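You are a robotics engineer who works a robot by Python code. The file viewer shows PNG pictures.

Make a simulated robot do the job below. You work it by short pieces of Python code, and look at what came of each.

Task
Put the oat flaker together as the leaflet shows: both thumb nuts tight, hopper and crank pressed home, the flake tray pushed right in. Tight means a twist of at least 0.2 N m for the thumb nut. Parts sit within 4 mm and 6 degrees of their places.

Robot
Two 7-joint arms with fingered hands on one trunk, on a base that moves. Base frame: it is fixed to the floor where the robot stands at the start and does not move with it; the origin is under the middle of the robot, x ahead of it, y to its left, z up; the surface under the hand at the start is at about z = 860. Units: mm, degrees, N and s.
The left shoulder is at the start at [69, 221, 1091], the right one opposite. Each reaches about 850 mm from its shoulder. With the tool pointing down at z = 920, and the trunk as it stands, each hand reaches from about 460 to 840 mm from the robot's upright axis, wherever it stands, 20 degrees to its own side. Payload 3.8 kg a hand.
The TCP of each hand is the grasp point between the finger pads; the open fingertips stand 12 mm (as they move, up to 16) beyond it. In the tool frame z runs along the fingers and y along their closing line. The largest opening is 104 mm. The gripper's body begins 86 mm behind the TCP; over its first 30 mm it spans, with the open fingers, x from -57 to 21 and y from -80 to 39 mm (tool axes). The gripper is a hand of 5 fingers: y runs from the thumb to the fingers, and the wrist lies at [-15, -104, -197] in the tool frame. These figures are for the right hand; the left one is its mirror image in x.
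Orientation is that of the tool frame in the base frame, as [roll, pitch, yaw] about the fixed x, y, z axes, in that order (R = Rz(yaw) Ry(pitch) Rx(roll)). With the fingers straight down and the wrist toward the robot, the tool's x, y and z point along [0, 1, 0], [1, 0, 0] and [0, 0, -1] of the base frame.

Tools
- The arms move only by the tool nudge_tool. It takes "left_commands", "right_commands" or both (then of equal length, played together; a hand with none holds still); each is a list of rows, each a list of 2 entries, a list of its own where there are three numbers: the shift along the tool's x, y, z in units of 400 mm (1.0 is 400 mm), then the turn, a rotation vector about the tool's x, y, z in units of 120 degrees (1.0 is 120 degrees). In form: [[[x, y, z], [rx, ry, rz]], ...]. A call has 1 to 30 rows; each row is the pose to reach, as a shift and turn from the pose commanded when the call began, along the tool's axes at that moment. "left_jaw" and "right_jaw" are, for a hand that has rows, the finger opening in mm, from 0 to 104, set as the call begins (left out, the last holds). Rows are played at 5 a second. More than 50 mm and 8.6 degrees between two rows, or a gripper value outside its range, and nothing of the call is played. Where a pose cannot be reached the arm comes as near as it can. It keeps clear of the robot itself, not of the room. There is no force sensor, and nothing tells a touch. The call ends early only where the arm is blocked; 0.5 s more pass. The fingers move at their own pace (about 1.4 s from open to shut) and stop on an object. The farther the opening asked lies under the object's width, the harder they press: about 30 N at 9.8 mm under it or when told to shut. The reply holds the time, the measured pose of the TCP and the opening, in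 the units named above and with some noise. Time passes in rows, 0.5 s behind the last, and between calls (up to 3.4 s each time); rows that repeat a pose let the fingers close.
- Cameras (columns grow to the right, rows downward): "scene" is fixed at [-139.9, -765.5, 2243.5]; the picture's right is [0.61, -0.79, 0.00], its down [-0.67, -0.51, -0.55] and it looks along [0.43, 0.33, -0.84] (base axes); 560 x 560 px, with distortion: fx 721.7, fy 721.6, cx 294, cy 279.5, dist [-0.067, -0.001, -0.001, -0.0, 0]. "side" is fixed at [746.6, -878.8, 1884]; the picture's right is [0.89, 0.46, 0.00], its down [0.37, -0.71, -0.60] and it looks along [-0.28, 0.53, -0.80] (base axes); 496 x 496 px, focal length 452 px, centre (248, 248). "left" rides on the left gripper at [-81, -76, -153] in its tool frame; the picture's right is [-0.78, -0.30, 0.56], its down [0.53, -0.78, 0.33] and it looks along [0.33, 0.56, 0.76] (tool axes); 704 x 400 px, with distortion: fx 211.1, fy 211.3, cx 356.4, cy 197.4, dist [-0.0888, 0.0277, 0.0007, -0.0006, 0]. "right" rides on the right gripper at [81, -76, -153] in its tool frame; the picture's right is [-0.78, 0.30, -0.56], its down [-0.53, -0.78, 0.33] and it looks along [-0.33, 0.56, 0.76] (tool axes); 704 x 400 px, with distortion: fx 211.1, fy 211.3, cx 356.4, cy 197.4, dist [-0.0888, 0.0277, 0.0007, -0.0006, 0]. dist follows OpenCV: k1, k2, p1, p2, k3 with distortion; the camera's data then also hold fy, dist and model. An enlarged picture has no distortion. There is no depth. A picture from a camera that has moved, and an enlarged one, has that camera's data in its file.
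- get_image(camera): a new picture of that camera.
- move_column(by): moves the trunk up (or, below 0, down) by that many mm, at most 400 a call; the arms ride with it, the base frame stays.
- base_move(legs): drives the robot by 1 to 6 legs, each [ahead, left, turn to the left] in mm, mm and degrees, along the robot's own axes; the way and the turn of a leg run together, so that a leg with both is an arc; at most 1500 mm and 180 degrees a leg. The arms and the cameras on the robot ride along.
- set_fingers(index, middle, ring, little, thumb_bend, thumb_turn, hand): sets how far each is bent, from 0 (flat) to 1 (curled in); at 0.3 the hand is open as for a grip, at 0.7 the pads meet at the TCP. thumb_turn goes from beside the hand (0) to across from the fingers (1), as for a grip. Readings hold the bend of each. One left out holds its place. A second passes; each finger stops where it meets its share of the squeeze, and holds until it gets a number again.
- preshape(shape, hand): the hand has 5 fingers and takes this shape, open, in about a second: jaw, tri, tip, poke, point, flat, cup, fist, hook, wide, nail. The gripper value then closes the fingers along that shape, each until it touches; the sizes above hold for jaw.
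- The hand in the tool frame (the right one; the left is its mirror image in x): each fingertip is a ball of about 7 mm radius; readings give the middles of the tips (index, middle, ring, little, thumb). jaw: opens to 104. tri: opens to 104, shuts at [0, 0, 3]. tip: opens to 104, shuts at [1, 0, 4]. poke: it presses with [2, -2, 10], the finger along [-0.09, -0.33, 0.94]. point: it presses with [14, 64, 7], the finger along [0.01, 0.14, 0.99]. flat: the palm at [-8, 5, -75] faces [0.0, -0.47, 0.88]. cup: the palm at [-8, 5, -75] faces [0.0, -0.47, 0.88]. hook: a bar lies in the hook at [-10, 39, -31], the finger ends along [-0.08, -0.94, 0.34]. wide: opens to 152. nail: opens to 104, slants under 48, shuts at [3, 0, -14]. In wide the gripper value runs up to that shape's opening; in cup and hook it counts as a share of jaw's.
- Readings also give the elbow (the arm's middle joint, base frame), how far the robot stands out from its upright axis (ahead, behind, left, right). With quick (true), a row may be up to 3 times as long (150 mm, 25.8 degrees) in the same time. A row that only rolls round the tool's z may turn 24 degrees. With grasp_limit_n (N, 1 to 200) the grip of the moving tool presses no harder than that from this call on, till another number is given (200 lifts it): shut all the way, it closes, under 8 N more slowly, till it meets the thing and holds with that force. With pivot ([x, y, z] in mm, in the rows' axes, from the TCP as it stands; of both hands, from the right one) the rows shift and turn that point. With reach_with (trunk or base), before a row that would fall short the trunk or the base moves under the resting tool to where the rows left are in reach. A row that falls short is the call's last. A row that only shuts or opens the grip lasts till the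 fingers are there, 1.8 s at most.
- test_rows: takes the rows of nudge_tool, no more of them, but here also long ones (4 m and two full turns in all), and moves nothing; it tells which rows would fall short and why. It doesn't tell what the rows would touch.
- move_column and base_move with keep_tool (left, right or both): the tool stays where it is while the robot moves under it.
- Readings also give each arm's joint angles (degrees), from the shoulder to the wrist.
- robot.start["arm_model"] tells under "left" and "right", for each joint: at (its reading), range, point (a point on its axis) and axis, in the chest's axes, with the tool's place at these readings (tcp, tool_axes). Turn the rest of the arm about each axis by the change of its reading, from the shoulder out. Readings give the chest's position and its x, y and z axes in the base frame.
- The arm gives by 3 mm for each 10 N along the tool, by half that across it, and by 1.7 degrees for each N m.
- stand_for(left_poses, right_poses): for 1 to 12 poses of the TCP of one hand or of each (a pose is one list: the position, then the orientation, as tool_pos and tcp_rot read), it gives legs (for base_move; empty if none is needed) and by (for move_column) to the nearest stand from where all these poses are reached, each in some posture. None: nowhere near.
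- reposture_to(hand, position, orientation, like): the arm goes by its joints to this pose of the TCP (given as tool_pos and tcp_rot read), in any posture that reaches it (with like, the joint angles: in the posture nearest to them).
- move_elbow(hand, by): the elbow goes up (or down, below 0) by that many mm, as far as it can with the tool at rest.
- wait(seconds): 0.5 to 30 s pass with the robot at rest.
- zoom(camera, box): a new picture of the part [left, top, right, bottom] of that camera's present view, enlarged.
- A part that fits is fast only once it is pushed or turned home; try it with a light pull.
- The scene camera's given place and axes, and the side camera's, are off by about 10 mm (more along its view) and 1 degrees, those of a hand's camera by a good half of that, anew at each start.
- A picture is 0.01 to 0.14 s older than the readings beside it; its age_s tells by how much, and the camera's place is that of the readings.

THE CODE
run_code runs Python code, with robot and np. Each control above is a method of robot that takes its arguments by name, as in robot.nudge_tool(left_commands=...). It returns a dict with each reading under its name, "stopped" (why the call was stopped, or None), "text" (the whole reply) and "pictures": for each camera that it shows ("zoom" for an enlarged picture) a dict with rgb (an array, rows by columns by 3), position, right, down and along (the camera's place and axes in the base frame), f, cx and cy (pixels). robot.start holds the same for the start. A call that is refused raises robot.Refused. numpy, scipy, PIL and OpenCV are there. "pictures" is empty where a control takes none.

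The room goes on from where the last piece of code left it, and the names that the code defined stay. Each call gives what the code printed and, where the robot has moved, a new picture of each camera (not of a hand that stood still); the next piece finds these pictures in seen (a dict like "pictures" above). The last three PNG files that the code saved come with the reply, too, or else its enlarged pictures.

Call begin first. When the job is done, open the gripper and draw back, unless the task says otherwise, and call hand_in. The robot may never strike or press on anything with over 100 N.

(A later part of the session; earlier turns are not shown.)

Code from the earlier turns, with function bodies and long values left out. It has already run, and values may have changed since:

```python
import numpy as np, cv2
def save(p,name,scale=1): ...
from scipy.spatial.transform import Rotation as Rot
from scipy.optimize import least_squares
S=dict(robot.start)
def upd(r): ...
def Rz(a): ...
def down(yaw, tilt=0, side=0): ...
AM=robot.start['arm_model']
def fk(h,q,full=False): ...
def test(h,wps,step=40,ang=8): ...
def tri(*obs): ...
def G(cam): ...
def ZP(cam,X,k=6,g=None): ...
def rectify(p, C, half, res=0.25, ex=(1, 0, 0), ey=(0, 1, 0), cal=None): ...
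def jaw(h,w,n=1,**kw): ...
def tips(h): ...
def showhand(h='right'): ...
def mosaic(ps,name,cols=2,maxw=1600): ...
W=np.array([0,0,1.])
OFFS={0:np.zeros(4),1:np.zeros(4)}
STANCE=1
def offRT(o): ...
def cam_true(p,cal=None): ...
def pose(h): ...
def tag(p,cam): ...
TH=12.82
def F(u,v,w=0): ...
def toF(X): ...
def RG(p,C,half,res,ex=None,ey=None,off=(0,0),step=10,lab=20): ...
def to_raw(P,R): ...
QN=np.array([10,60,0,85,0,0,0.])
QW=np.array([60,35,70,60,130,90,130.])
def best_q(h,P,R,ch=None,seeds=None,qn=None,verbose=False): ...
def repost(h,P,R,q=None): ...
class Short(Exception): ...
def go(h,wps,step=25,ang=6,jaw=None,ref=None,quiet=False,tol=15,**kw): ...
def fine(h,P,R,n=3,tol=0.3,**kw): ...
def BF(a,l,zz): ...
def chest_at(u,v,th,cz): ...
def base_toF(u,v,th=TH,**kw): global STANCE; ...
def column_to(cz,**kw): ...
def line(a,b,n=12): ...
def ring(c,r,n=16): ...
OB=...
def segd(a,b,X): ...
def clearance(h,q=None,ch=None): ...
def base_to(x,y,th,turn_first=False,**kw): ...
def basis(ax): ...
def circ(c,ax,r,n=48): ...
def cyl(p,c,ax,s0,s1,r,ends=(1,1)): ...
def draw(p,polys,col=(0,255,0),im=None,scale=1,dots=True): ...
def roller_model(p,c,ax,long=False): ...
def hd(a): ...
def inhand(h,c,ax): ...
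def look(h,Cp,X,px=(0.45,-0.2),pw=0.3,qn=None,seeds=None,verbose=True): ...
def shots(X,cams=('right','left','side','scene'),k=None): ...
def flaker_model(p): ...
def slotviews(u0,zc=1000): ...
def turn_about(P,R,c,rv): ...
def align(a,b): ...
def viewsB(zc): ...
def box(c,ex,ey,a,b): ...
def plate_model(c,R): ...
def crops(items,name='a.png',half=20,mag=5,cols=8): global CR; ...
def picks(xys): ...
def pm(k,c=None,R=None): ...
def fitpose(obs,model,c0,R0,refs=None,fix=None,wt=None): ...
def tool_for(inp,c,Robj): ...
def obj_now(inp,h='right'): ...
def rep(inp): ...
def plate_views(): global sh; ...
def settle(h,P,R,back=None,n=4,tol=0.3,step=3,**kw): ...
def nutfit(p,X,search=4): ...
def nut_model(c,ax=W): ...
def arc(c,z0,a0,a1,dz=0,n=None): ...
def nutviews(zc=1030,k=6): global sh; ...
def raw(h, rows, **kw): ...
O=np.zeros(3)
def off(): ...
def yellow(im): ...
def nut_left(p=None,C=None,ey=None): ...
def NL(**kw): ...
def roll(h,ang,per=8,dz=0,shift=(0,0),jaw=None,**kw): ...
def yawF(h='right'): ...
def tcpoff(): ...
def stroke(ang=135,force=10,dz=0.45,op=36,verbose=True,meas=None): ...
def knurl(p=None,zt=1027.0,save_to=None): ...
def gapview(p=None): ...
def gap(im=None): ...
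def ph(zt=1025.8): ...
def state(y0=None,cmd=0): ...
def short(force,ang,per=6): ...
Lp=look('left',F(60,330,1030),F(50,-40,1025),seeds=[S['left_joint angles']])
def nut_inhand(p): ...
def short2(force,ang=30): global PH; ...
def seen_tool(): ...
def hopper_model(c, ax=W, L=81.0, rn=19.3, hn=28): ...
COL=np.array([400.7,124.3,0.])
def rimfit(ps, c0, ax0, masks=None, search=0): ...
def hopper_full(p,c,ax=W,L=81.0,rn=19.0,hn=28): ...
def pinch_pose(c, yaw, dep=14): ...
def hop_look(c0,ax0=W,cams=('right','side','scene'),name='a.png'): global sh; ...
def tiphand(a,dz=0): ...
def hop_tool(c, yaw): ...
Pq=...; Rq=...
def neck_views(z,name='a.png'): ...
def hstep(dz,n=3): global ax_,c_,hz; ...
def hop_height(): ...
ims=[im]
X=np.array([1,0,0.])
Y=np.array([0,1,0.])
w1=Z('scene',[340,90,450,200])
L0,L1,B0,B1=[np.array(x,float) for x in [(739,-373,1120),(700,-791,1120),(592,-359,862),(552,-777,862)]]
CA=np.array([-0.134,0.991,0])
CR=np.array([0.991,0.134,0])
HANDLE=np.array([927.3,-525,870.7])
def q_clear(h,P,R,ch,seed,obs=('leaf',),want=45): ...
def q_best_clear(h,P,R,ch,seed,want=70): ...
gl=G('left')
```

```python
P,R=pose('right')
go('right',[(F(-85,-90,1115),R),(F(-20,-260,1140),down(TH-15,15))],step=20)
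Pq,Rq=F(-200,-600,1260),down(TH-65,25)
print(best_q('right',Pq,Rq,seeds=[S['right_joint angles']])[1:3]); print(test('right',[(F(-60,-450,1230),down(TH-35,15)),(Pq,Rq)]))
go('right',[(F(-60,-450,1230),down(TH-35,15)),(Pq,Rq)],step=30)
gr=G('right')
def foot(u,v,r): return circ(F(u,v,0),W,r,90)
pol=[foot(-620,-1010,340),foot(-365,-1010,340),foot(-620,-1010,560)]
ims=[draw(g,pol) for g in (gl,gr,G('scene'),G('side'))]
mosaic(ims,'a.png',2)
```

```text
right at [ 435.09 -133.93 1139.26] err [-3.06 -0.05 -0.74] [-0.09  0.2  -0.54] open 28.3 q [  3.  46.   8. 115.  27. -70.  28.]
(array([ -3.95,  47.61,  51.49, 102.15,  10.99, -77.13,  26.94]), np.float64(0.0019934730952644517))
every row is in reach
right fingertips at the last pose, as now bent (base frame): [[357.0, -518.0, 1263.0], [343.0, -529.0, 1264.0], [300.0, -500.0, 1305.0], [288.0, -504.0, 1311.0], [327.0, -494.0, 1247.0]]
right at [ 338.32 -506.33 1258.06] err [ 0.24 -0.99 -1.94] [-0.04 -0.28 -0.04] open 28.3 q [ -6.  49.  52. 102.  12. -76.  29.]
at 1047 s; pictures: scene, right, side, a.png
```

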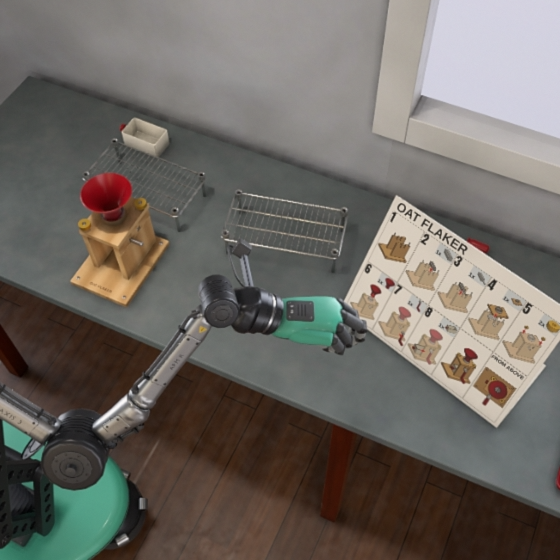

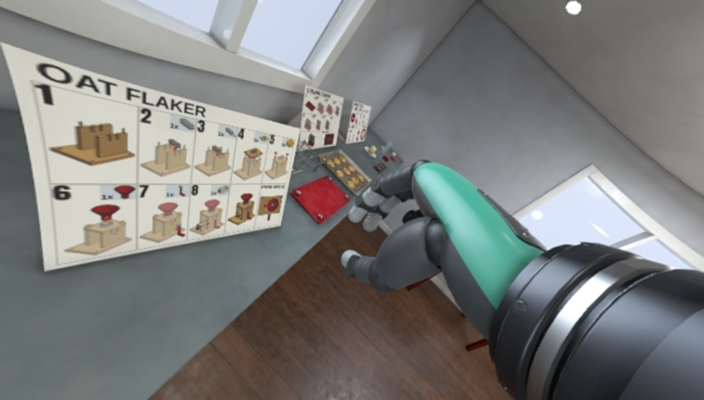

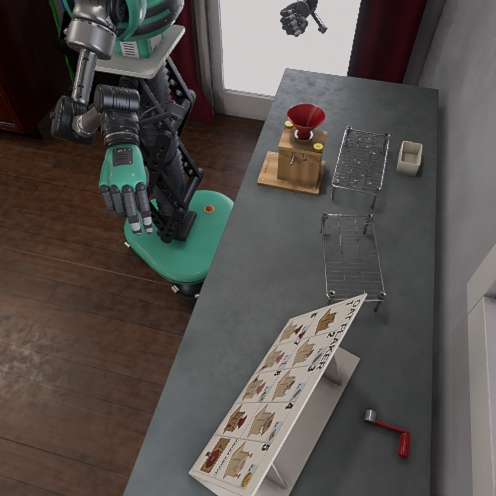

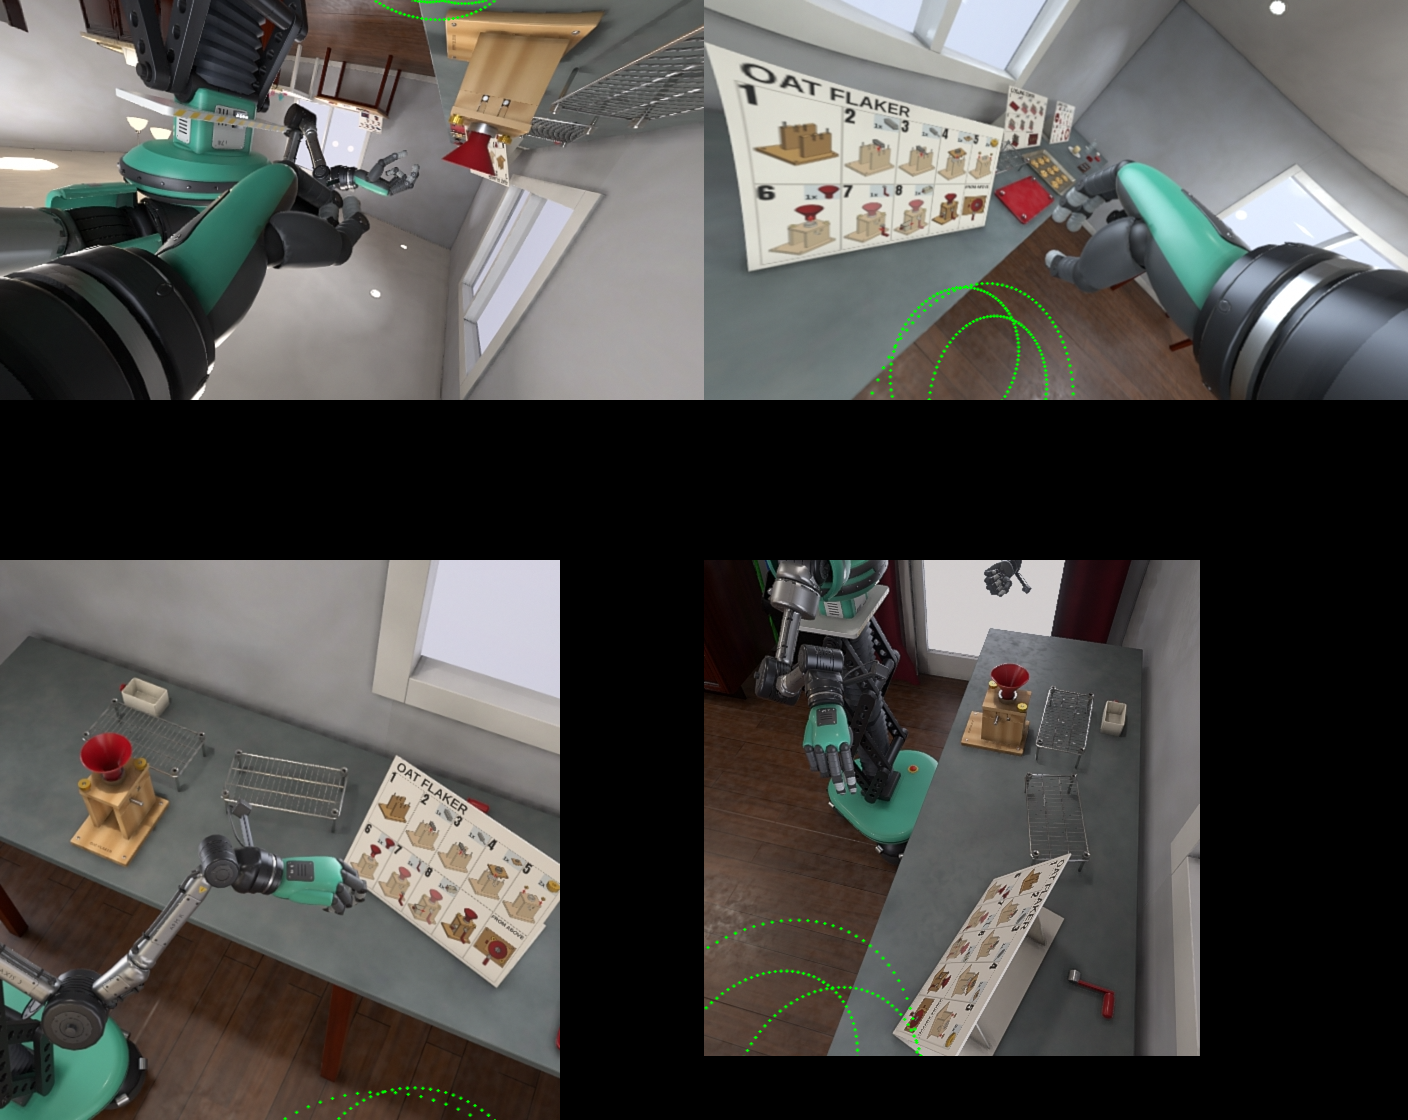

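```python
ey=(L0-L1)/np.linalg.norm(L0-L1); ex=(L0+L1-B0-B1); ex=ex-ey*(ex@ey); ex/=np.linalg.norm(ex)
ims=[]
for s in (0.7,0.9):
    C=(B0*(1-s)+B1*s)+ex*65
    p=ZP('scene',C,6); ims.append(rectify(p,C,65,0.17,ex,ey))
mosaic(ims,'a.png',2)
go('left',(BF(340,300,1340),Lp[1]),step=30)
Pq,Rq=BF(400,-440,1270),down(TH-50,0)
print(best_q('right',Pq,Rq,seeds=[S['right_joint angles']])[1:3])
go('right',(Pq,Rq),step=30)
print(S['stands out'])
base_toF(-640,150); 
base_toF(-640,-1010)
```

```text
left at [ 124.65  525.12 1339.76] err [-1.34 -0.33 -0.1 ] [ 0.08 -0.05  0.03] open 0.0 q [ 31.  98. -44.  98.   4.  96. -50.]
(array([ 29.03,  88.75, -11.89, 120.64,  61.02, -97.44,  74.51]), np.float64(0.05039817601166455))
right at [ 346.19 -182.74 1272.36] err [-2.03  0.2   2.5 ] [0.06 0.08 0.16] open 28.3 q [  20.   78.    2.  121.   54. -106.   69.]
[447.0, 338.0, 568.0, 579.0]
base [-265.2  125.1   12.9] [444.0, 375.0, 567.0, 580.0] R [224.0, -216.3, 1274.0] L [1.6, 493.3, 1340.3]
base [    5.7 -1008.8    13.1] [448.0, 375.0, 569.0, 579.0] R [497.4, -1339.8, 1273.1] L [268.7, -630.5, 1339.7]
at 1061 s; pictures: scene, right, left, side, a.png
```

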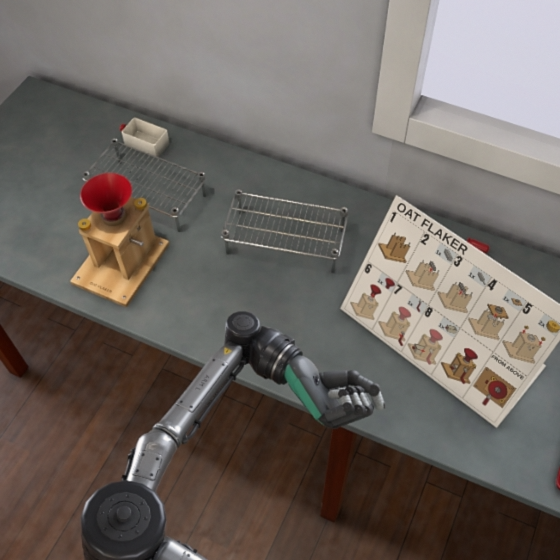

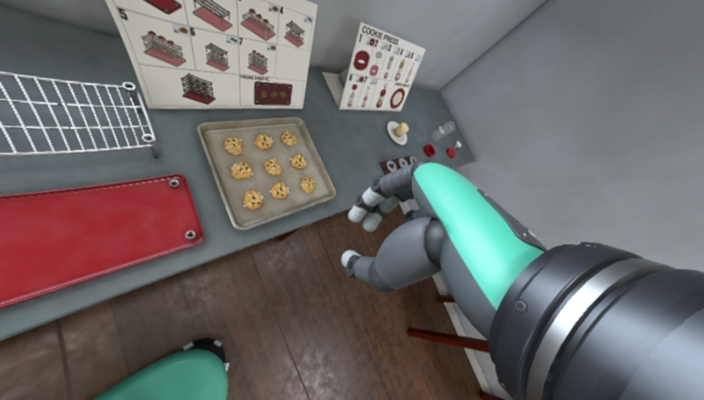

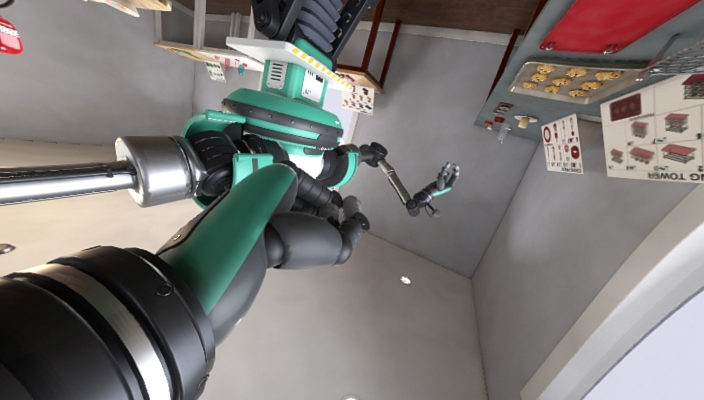

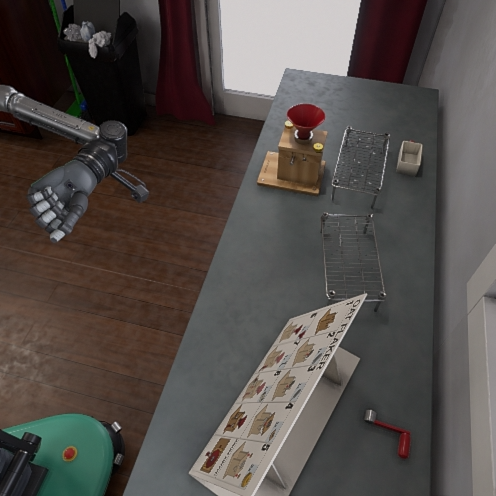

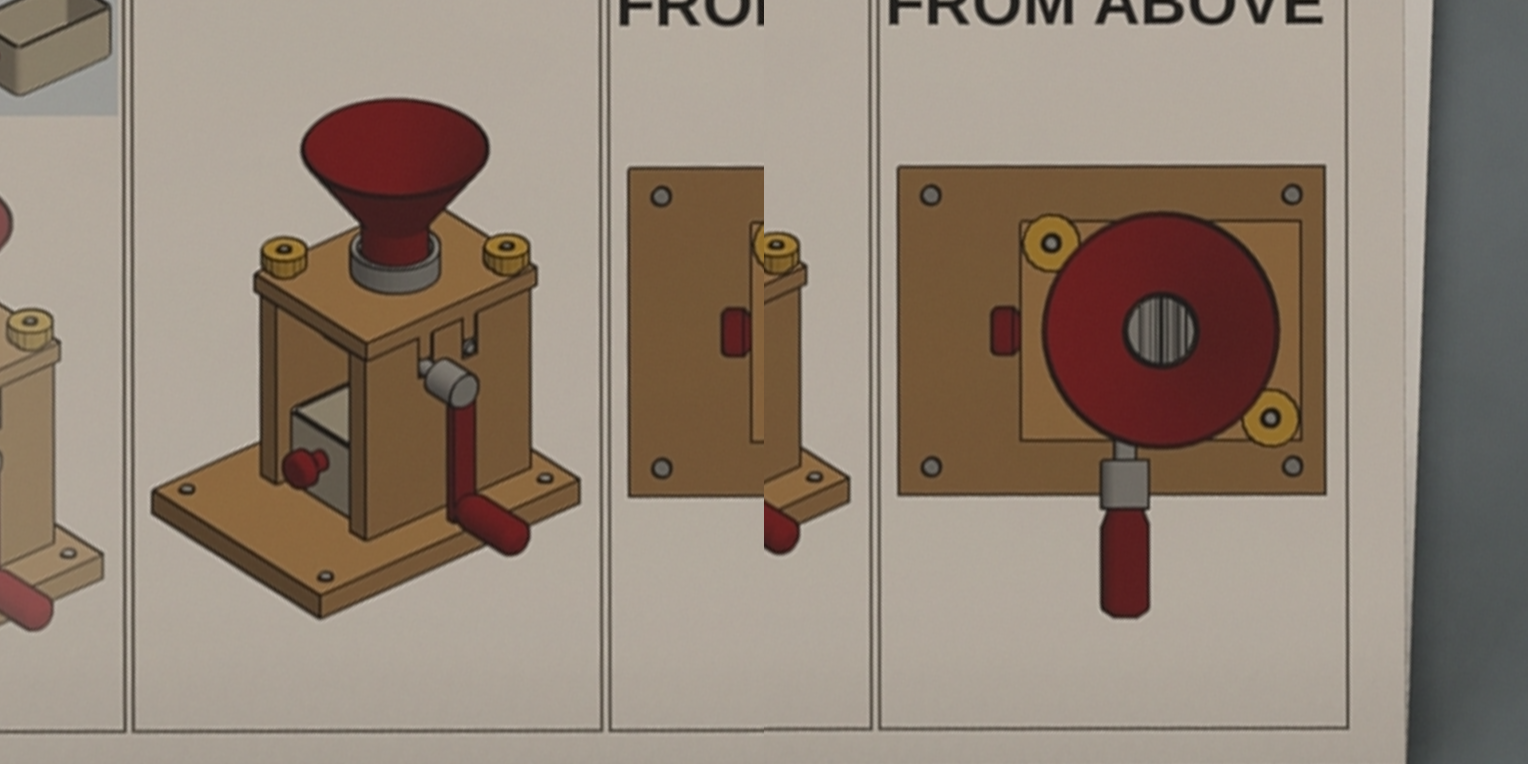

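```python
base_toF(-640,-1010,TH+82)
base_toF(-450,-1010,TH+82)
print(S['chest position'],toF(pose('right')[0]),toF(np.array(S['right_elbow'])))
```

```text
base [   -1.5 -1000.6    95.1] [448.0, 375.0, 568.0, 579.0] R [401.7, -561.1, 1272.9] L [-331.2, -687.2, 1338.8]
base [ 183.4 -964.4   95.3] [448.0, 364.0, 572.0, 575.0] R [581.6, -521.9, 1273.9] L [-151.9, -649.3, 1338.6]
[182.6, -993.4, 1374.2] [  34.79 -669.31 1273.76] [   60.44 -1019.92  1327.8 ]
at 1067 s; pictures: scene, right, left, side
```

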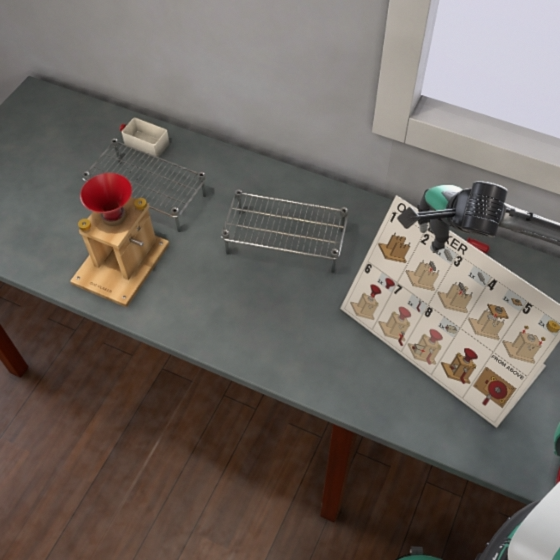

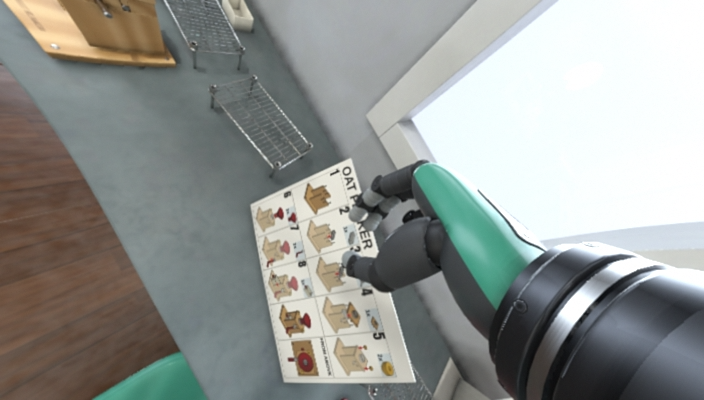

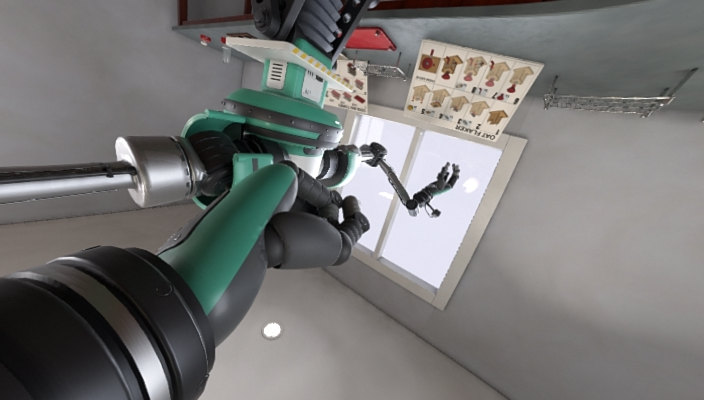

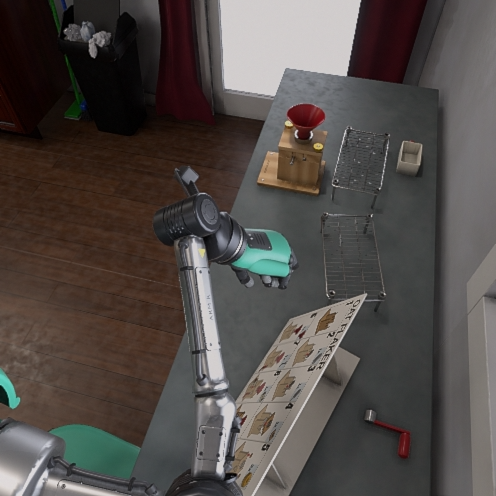

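```python
base_toF(-365,-1010,TH+82)
Rk=down(7.7,0)
Pq=HANDLE+W*330
print(test('right',[(Pq,Rk)]))
go('right',(Pq,Rk),step=25)
print(clearance('right'),toF(np.array(S['right_elbow'])))
g=G('right'); pol=[np.array([B0,L0,L1,B1]),np.array([HANDLE+CA*27,HANDLE-CA*26]),circ([844,-500,870.7],CA,11)]
save(draw(g,pol,scale=2),'a.png')
```

```text
base [ 269.5 -943.2   94.9] [448.0, 358.0, 571.0, 576.0] R [670.6, -504.7, 1274.9] L [-62.6, -627.0, 1337.7]
every row is in reach
right fingertips at the last pose, as now bent (base frame): [[948.0, -512.0, 1194.0], [950.0, -530.0, 1195.0], [926.0, -550.0, 1253.0], [926.0, -562.0, 1260.0], [908.0, -527.0, 1195.0]]
right at [ 931.99 -523.35 1197.96] err [ 4.69  1.65 -2.74] [-0.31  0.06 -0.02] open 28.3 q [  1.  72.  21.  86.  33. -98.  67.]
{'leaf': (119, 'elbow'), 'wall': (78, 'flange')} [  138.52 -1041.38  1295.8 ]
at 1072 s; pictures: scene, right, left, side, a.png
```

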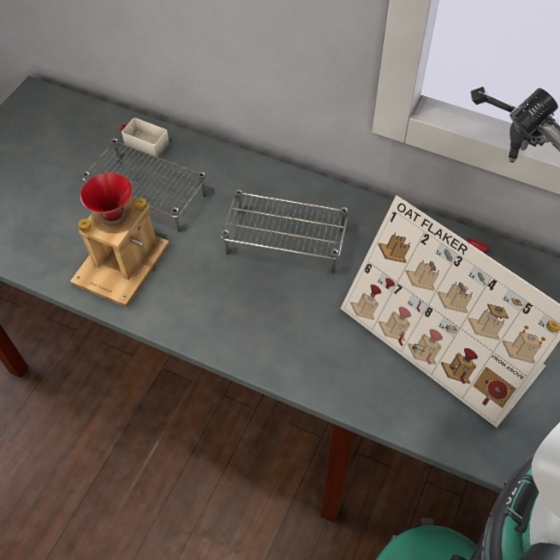

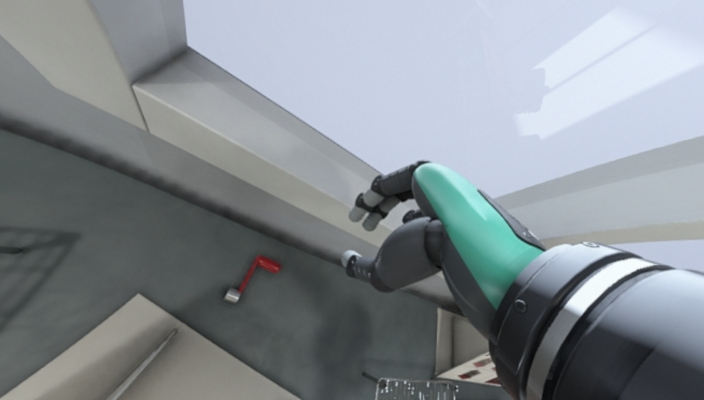

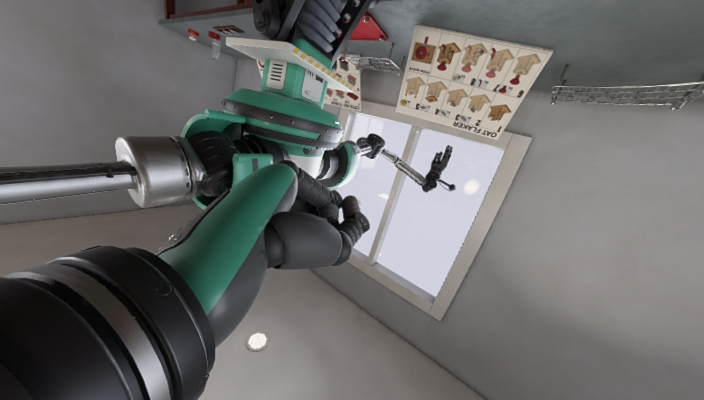

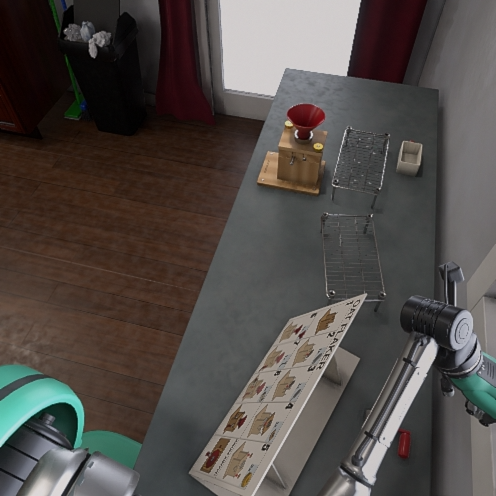

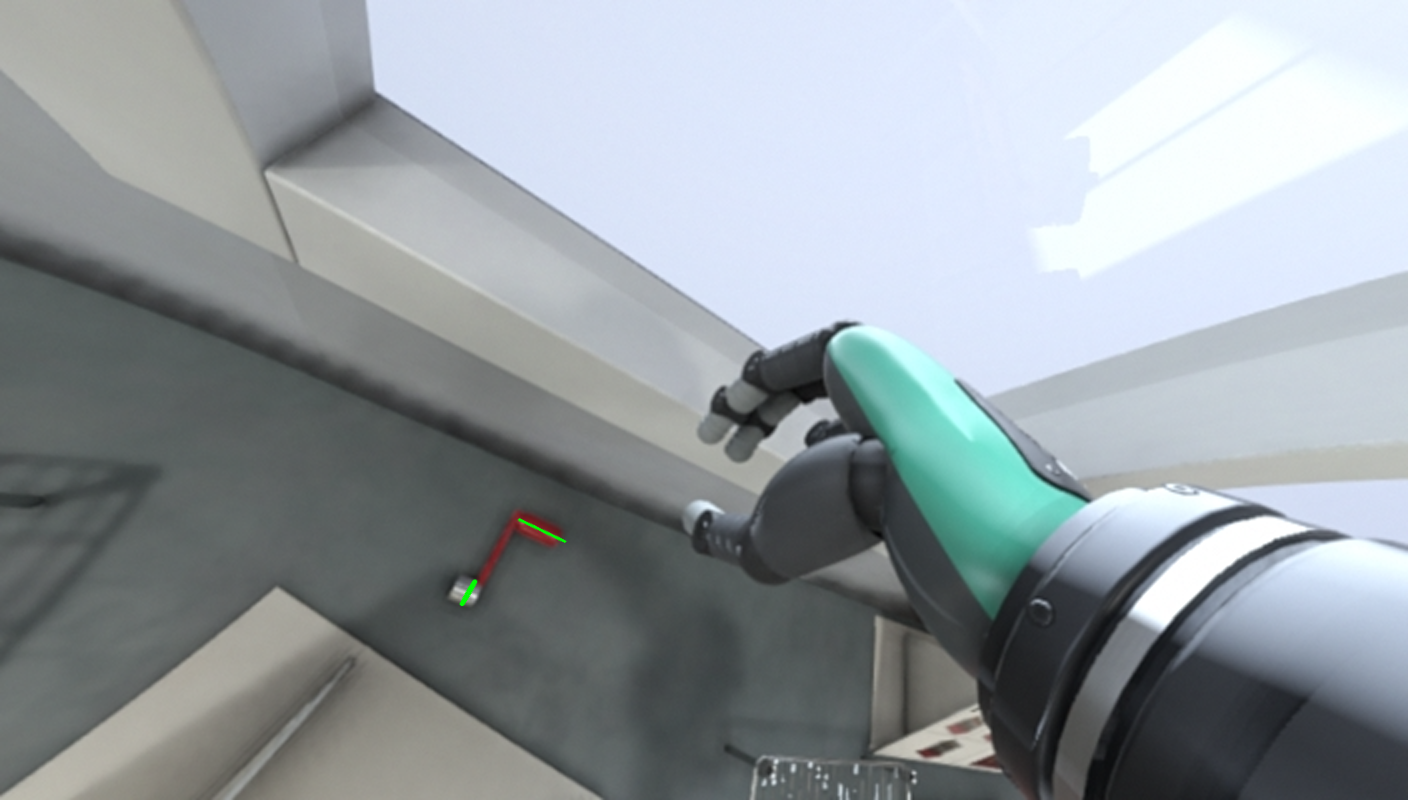

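```python
print(toF(tri((g,(133.5,86)),(w1,(353,145)))[0] if isinstance(tri((g,(133.5,86)),(w1,(353,145))),tuple) else tri((g,(133.5,86)),(w1,(353,145)))))
r_=tri((g,(148.5,131)),(w1,(328,269))); print(r_, toF(r_[0] if isinstance(r_,tuple) else r_))
for z in (330,260,190,130):
    go('right',(HANDLE-CR*18+W*z,Rk),step=18,quiet=True)
    print(z,np.round(S['right_joint angles']),np.round(toF(np.array(S['right_elbow']))),clearance('right'))
    if clearance('right').get('leaf',(200,))[0]<45: break
```

```text
[ 436.73 -512.49 1130.46]
(array([ 937.97, -278.28, 1056.58]), [1.2915638611162372, 1.2915638611161677]) [ 435.32 -511.71 1056.58]
330 [  -2.   70.   25.   91.   32. -101.   69.] [  141. -1049.  1286.] {'leaf': (114, 'elbow'), 'wall': (101, 'flange')}
260 [ -5.  65.  22.  90.  28. -94.  72.] [  126. -1053.  1256.] {'leaf': (93, 'elbow'), 'wall': (99, 'flange')}
190 [ -7.  61.  17.  87.  25. -87.  76.] [  116. -1055.  1240.] {'leaf': (79, 'elbow'), 'wall': (99, 'flange')}
130 [ -6.  57.  11.  82.  21. -80.  77.] [  107. -1053.  1219.] {'leaf': (57, 'wrist'), 'wall': (99, 'flange')}
at 1077 s; pictures: scene, right, side
```

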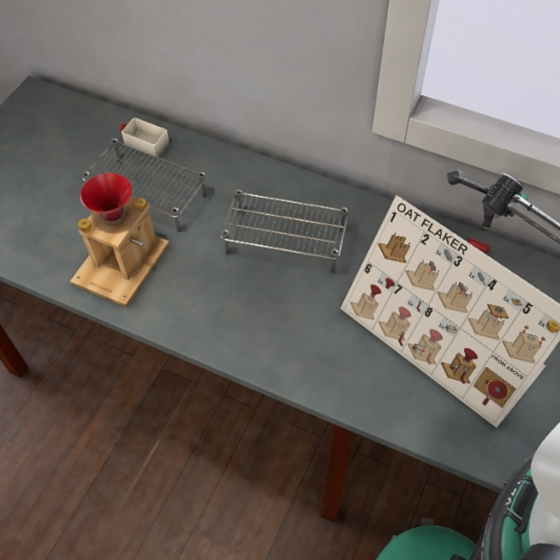

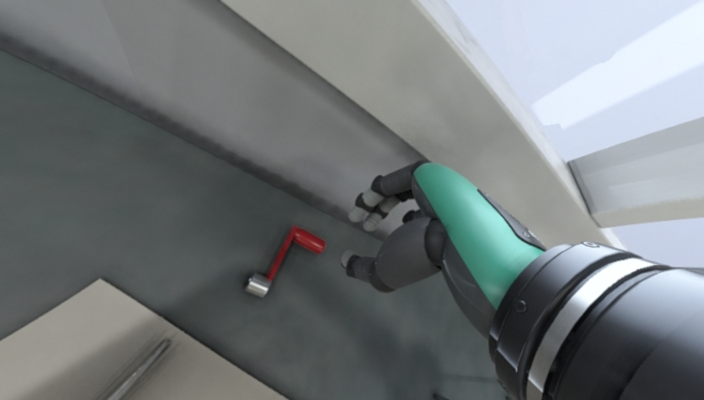

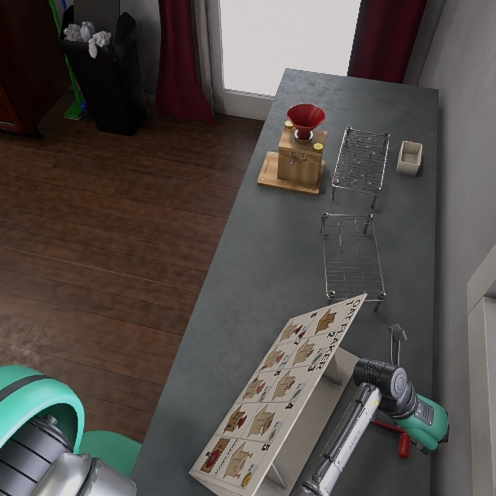

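```python
upd(robot.move_elbow(hand='right',by=45)); print(np.round(S['right_joint angles']),np.round(toF(np.array(S['right_elbow']))),clearance('right'))
for z,b in ((85,10),(40,3)):
    go('right',(HANDLE-CR*b+W*z,Rk),step=12,quiet=True,jaw=36)
    print(z,np.round(S['right_joint angles']),np.round(toF(np.array(S['right_elbow']))),clearance('right'))
    if clearance('right').get('leaf',(200,))[0]<35: break
pc=ZP('right',np.array([895,-510,870.]),3.2)
im=RG(pc,np.array([885,-520,870.5]),80,0.13,ex=X,ey=Y,step=5,lab=10); save(im,'a.png')
```

```text
[ -8.  68.   2.  82.  32. -75.  87.] [  129. -1056.  1267.] {'leaf': (56, 'wrist'), 'wall': (99, 'flange')}
85 [ -3.  63.  -4.  74.  27. -70.  86.] [  118. -1044.  1236.] {'leaf': (40, 'wrist'), 'wall': (92, 'flange')}
40 [  5.  57.  -9.  64.  23. -65.  84.] [  107. -1022.  1213.] {'leaf': (43, 'elbow'), 'wall': (84, 'flange')}
at 1080 s; pictures: scene, right, side, a.png
```

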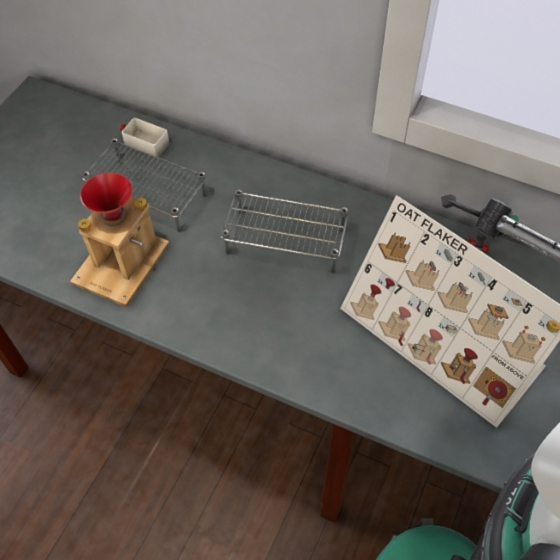

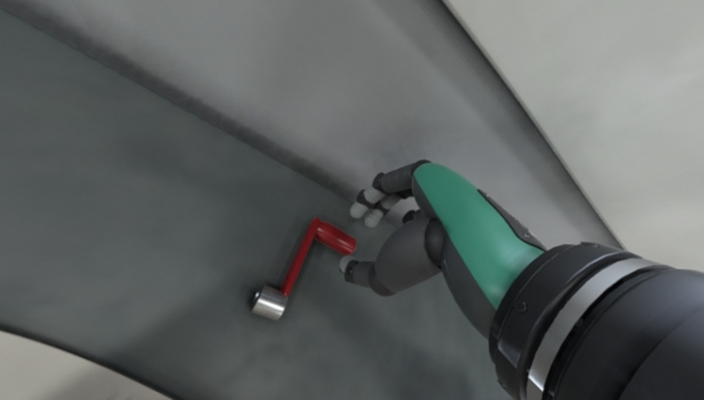

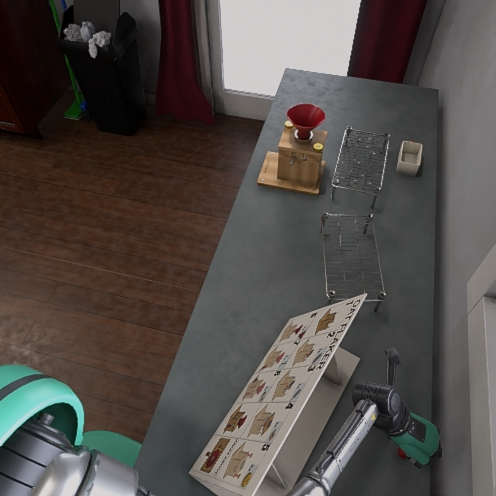

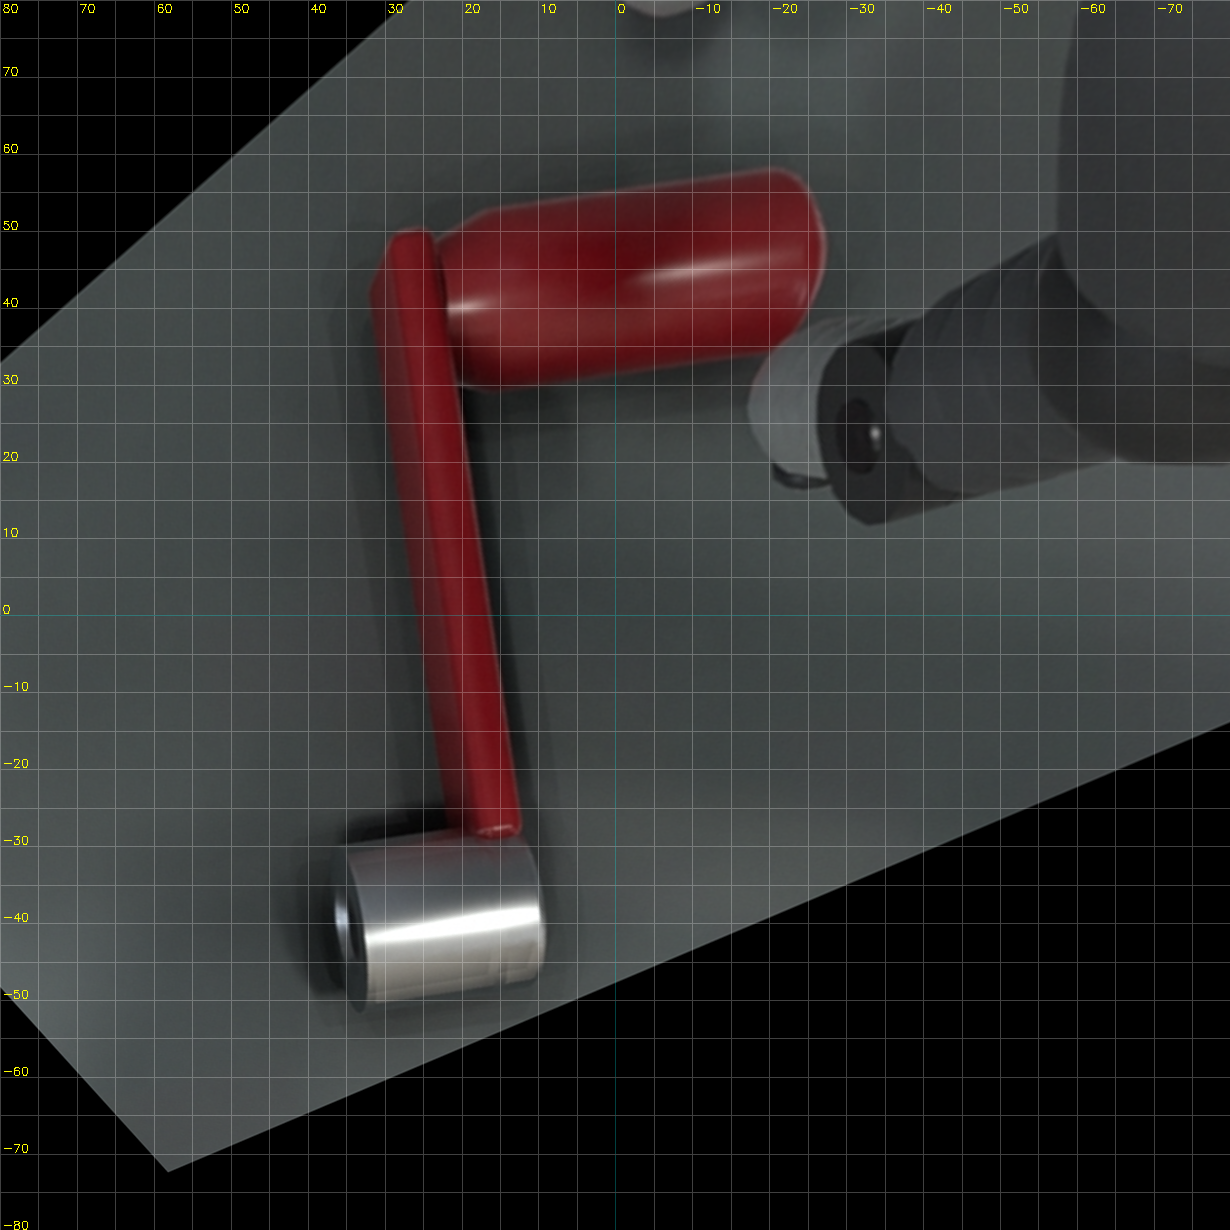

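```python
HANDLE=np.array([928.6,-522.5,870.7]); Rk=down(8.3,0); CR=Rz(8.3)@X; CA=Rz(8.3)@Y
upd(robot.move_elbow(hand='right',by=45)); print(np.round(S['right_joint angles']),clearance('right'))
go('right',(HANDLE+W*22,Rk),step=8)
go('right',(HANDLE+W*3.8,Rk),step=5); print(clearance('right'))
P,R=pose('right'); print(R.T@(HANDLE-P))
pc=ZP('right',np.array([905,-515,870.]),3)
im=RG(pc,HANDLE,50,0.1,ex=CR,ey=CA,step=5,lab=10); mosaic([im,pc],'a.png',2); showhand()
```

```text
[ 14.  68. -35.  64.  36. -60.  94.] {'leaf': (48, 'wrist'), 'wall': (84, 'flange')}
right at [ 929.59 -522.15  892.86] err [0.99 0.35 0.16] [-0.31  0.06 -0.22] open 37.6 q [ 16.  65. -36.  59.  34. -57.  92.]
right at [ 927.49 -523.34  874.86] err [-1.11 -0.84  0.36] [0.15 0.33 0.28] open 37.6 q [ 17.  62. -36.  55.  33. -55.  91.]
{'leaf': (50, 'elbow'), 'table': (109, 'flange'), 'wall': (79, 'flange')}
[0.65 1.25 4.16]
mosaic scale 0.8
tri 37.6 [0.56, 0.56, 0.95, 0.96, 0.55, 1.0] [[8.8, 24.9, 3.3], [-9.1, 24.8, 2.4], [-25.1, -7.5, -55.4], [-37.0, -9.7, -61.3], [-0.1, -25.8, 3.3]]
at 1083 s; pictures: scene, right, side, a.png
```

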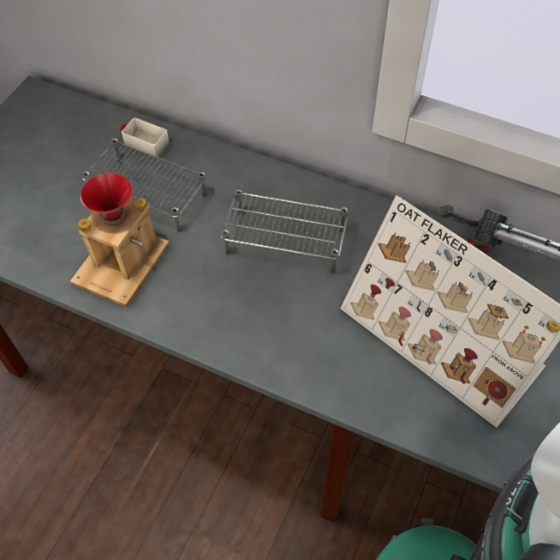

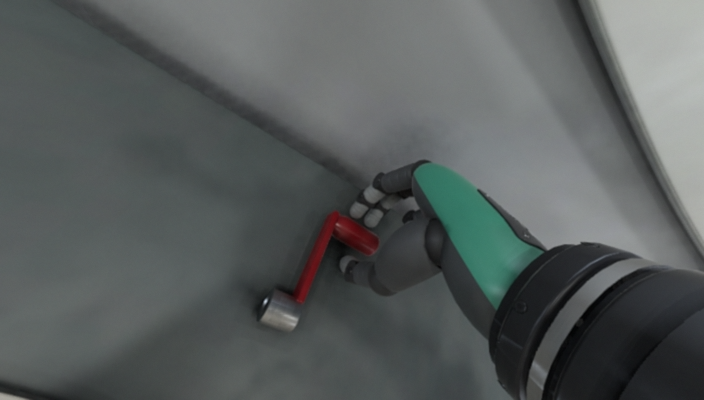

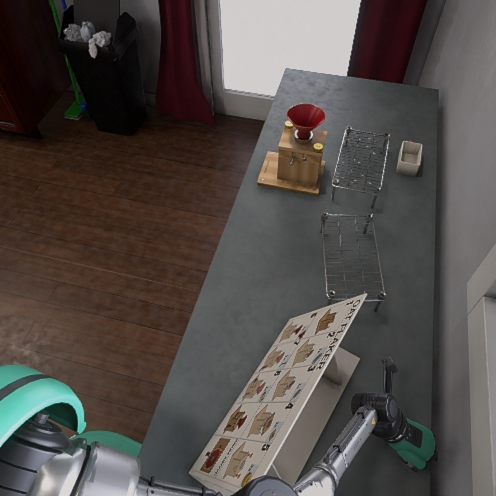

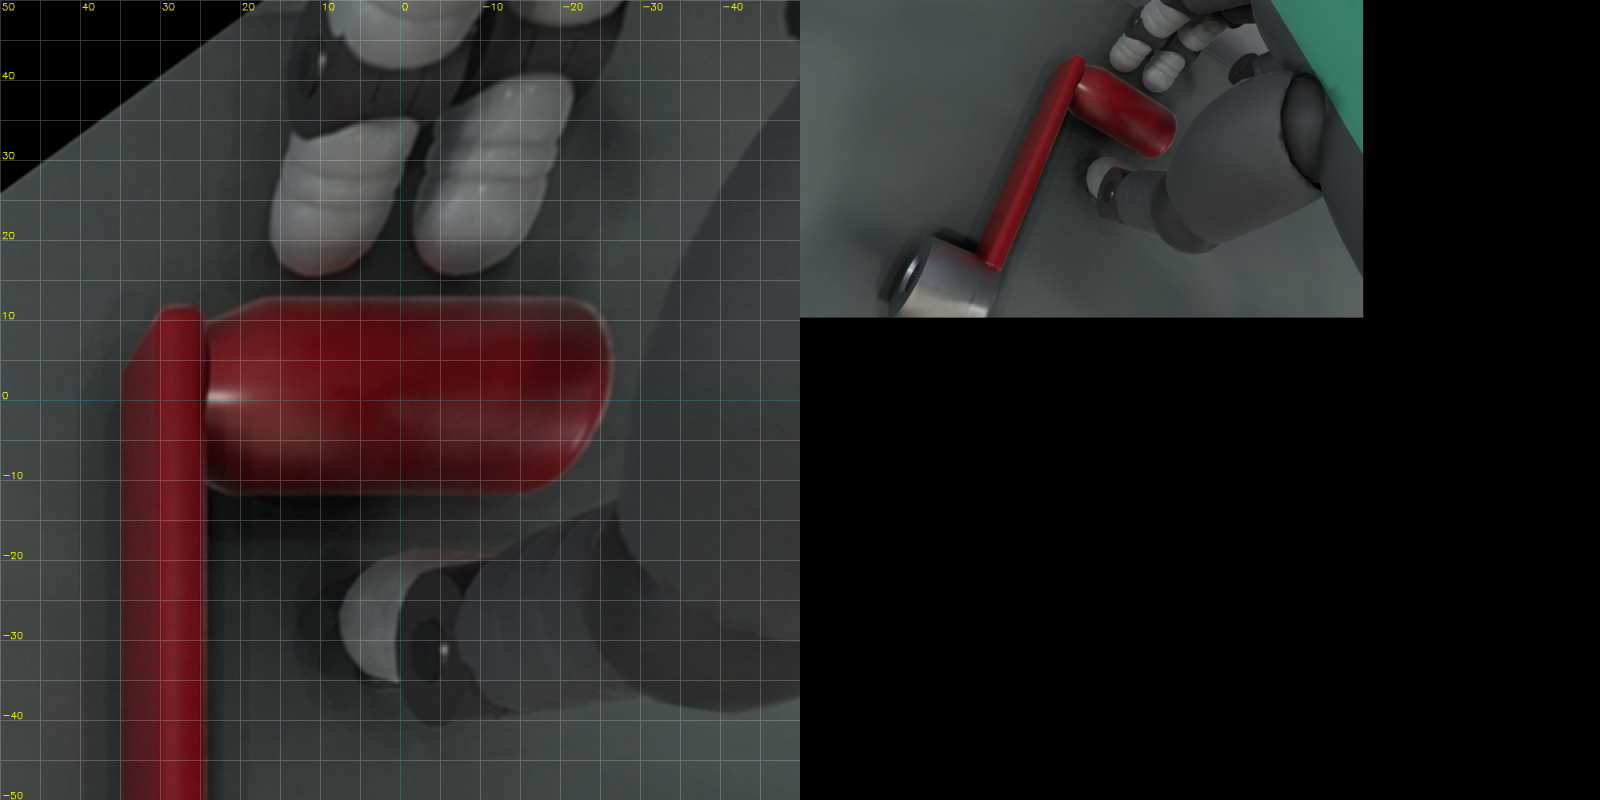

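```python
raw('right',[(CR*1.8-W*0.5,O)])
jaw('right',0,8,grasp_limit_n=6); showhand()
jaw('right',0,4,grasp_limit_n=22); showhand()
def crank_model(c,Rc,p=None):
    # c = centre of the hub's mouth ; Rc columns: r (hub->handle), a (toward the mouth), n
    r,a,n=Rc.T; L=[circ(c,a,11,36),circ(c,a,5.3,24),circ(c-a*22,a,11,36),circ(c+r*80-a*28,a,11,36),circ(c+r*80-a*67,a,11,36)]
    if p is not None: L+=cyl(p,c,a,0,-22,11,(0,0))+cyl(p,c+r*80,a,-28,-67,11,(0,0))
    for s in (-16,-22):
        for w in (-6.5,6.5): L.append(np.array([c+a*s+n*w+r*10,c+a*s+n*w+r*86]))
    return L
Rc0=np.c_[CR,CA,W]; C0=HANDLE+CR*0.7-CR*80+CA*48
p0=ZP('right',np.array([890,-510,870.]),2.4); P,R=pose('right'); CIN=(R.T@(C0-P),R.T@Rc0)
raw('right',[(W*k,O) for k in (2,4,6,8,10,12)]); showhand()
p1=ZP('right',np.array([890,-510,882.]),2.4)
mosaic([draw(p0,crank_model(C0,Rc0,p0),scale=2),draw(p1,crank_model(*obj_now(CIN),p1),scale=2)],'a.png',1)
```

```text
tri 17.0 [0.65, 0.65, 1.0, 1.0, 0.61, 1.0] [[8.8, 13.1, 3.8], [-9.2, 14.7, 4.7], [-24.9, -5.1, -65.2], [-37.2, -6.2, -69.2], [0.9, -19.1, 2.7]]
tri 13.0 [0.65, 0.66, 1.0, 1.0, 0.61, 1.0] [[9.2, 11.8, 4.9], [-8.4, 13.3, 4.0], [-24.9, -3.9, -64.8], [-35.6, -4.6, -69.7], [0.0, -18.0, 2.5]]
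tri 12.4 [0.66, 0.66, 1.0, 1.0, 0.61, 1.0] [[8.6, 11.6, 4.0], [-8.7, 12.2, 3.7], [-24.9, -3.9, -64.8], [-35.9, -5.5, -69.8], [-0.1, -18.3, 2.3]]
at 1089 s; pictures: scene, right, side, a.png
```

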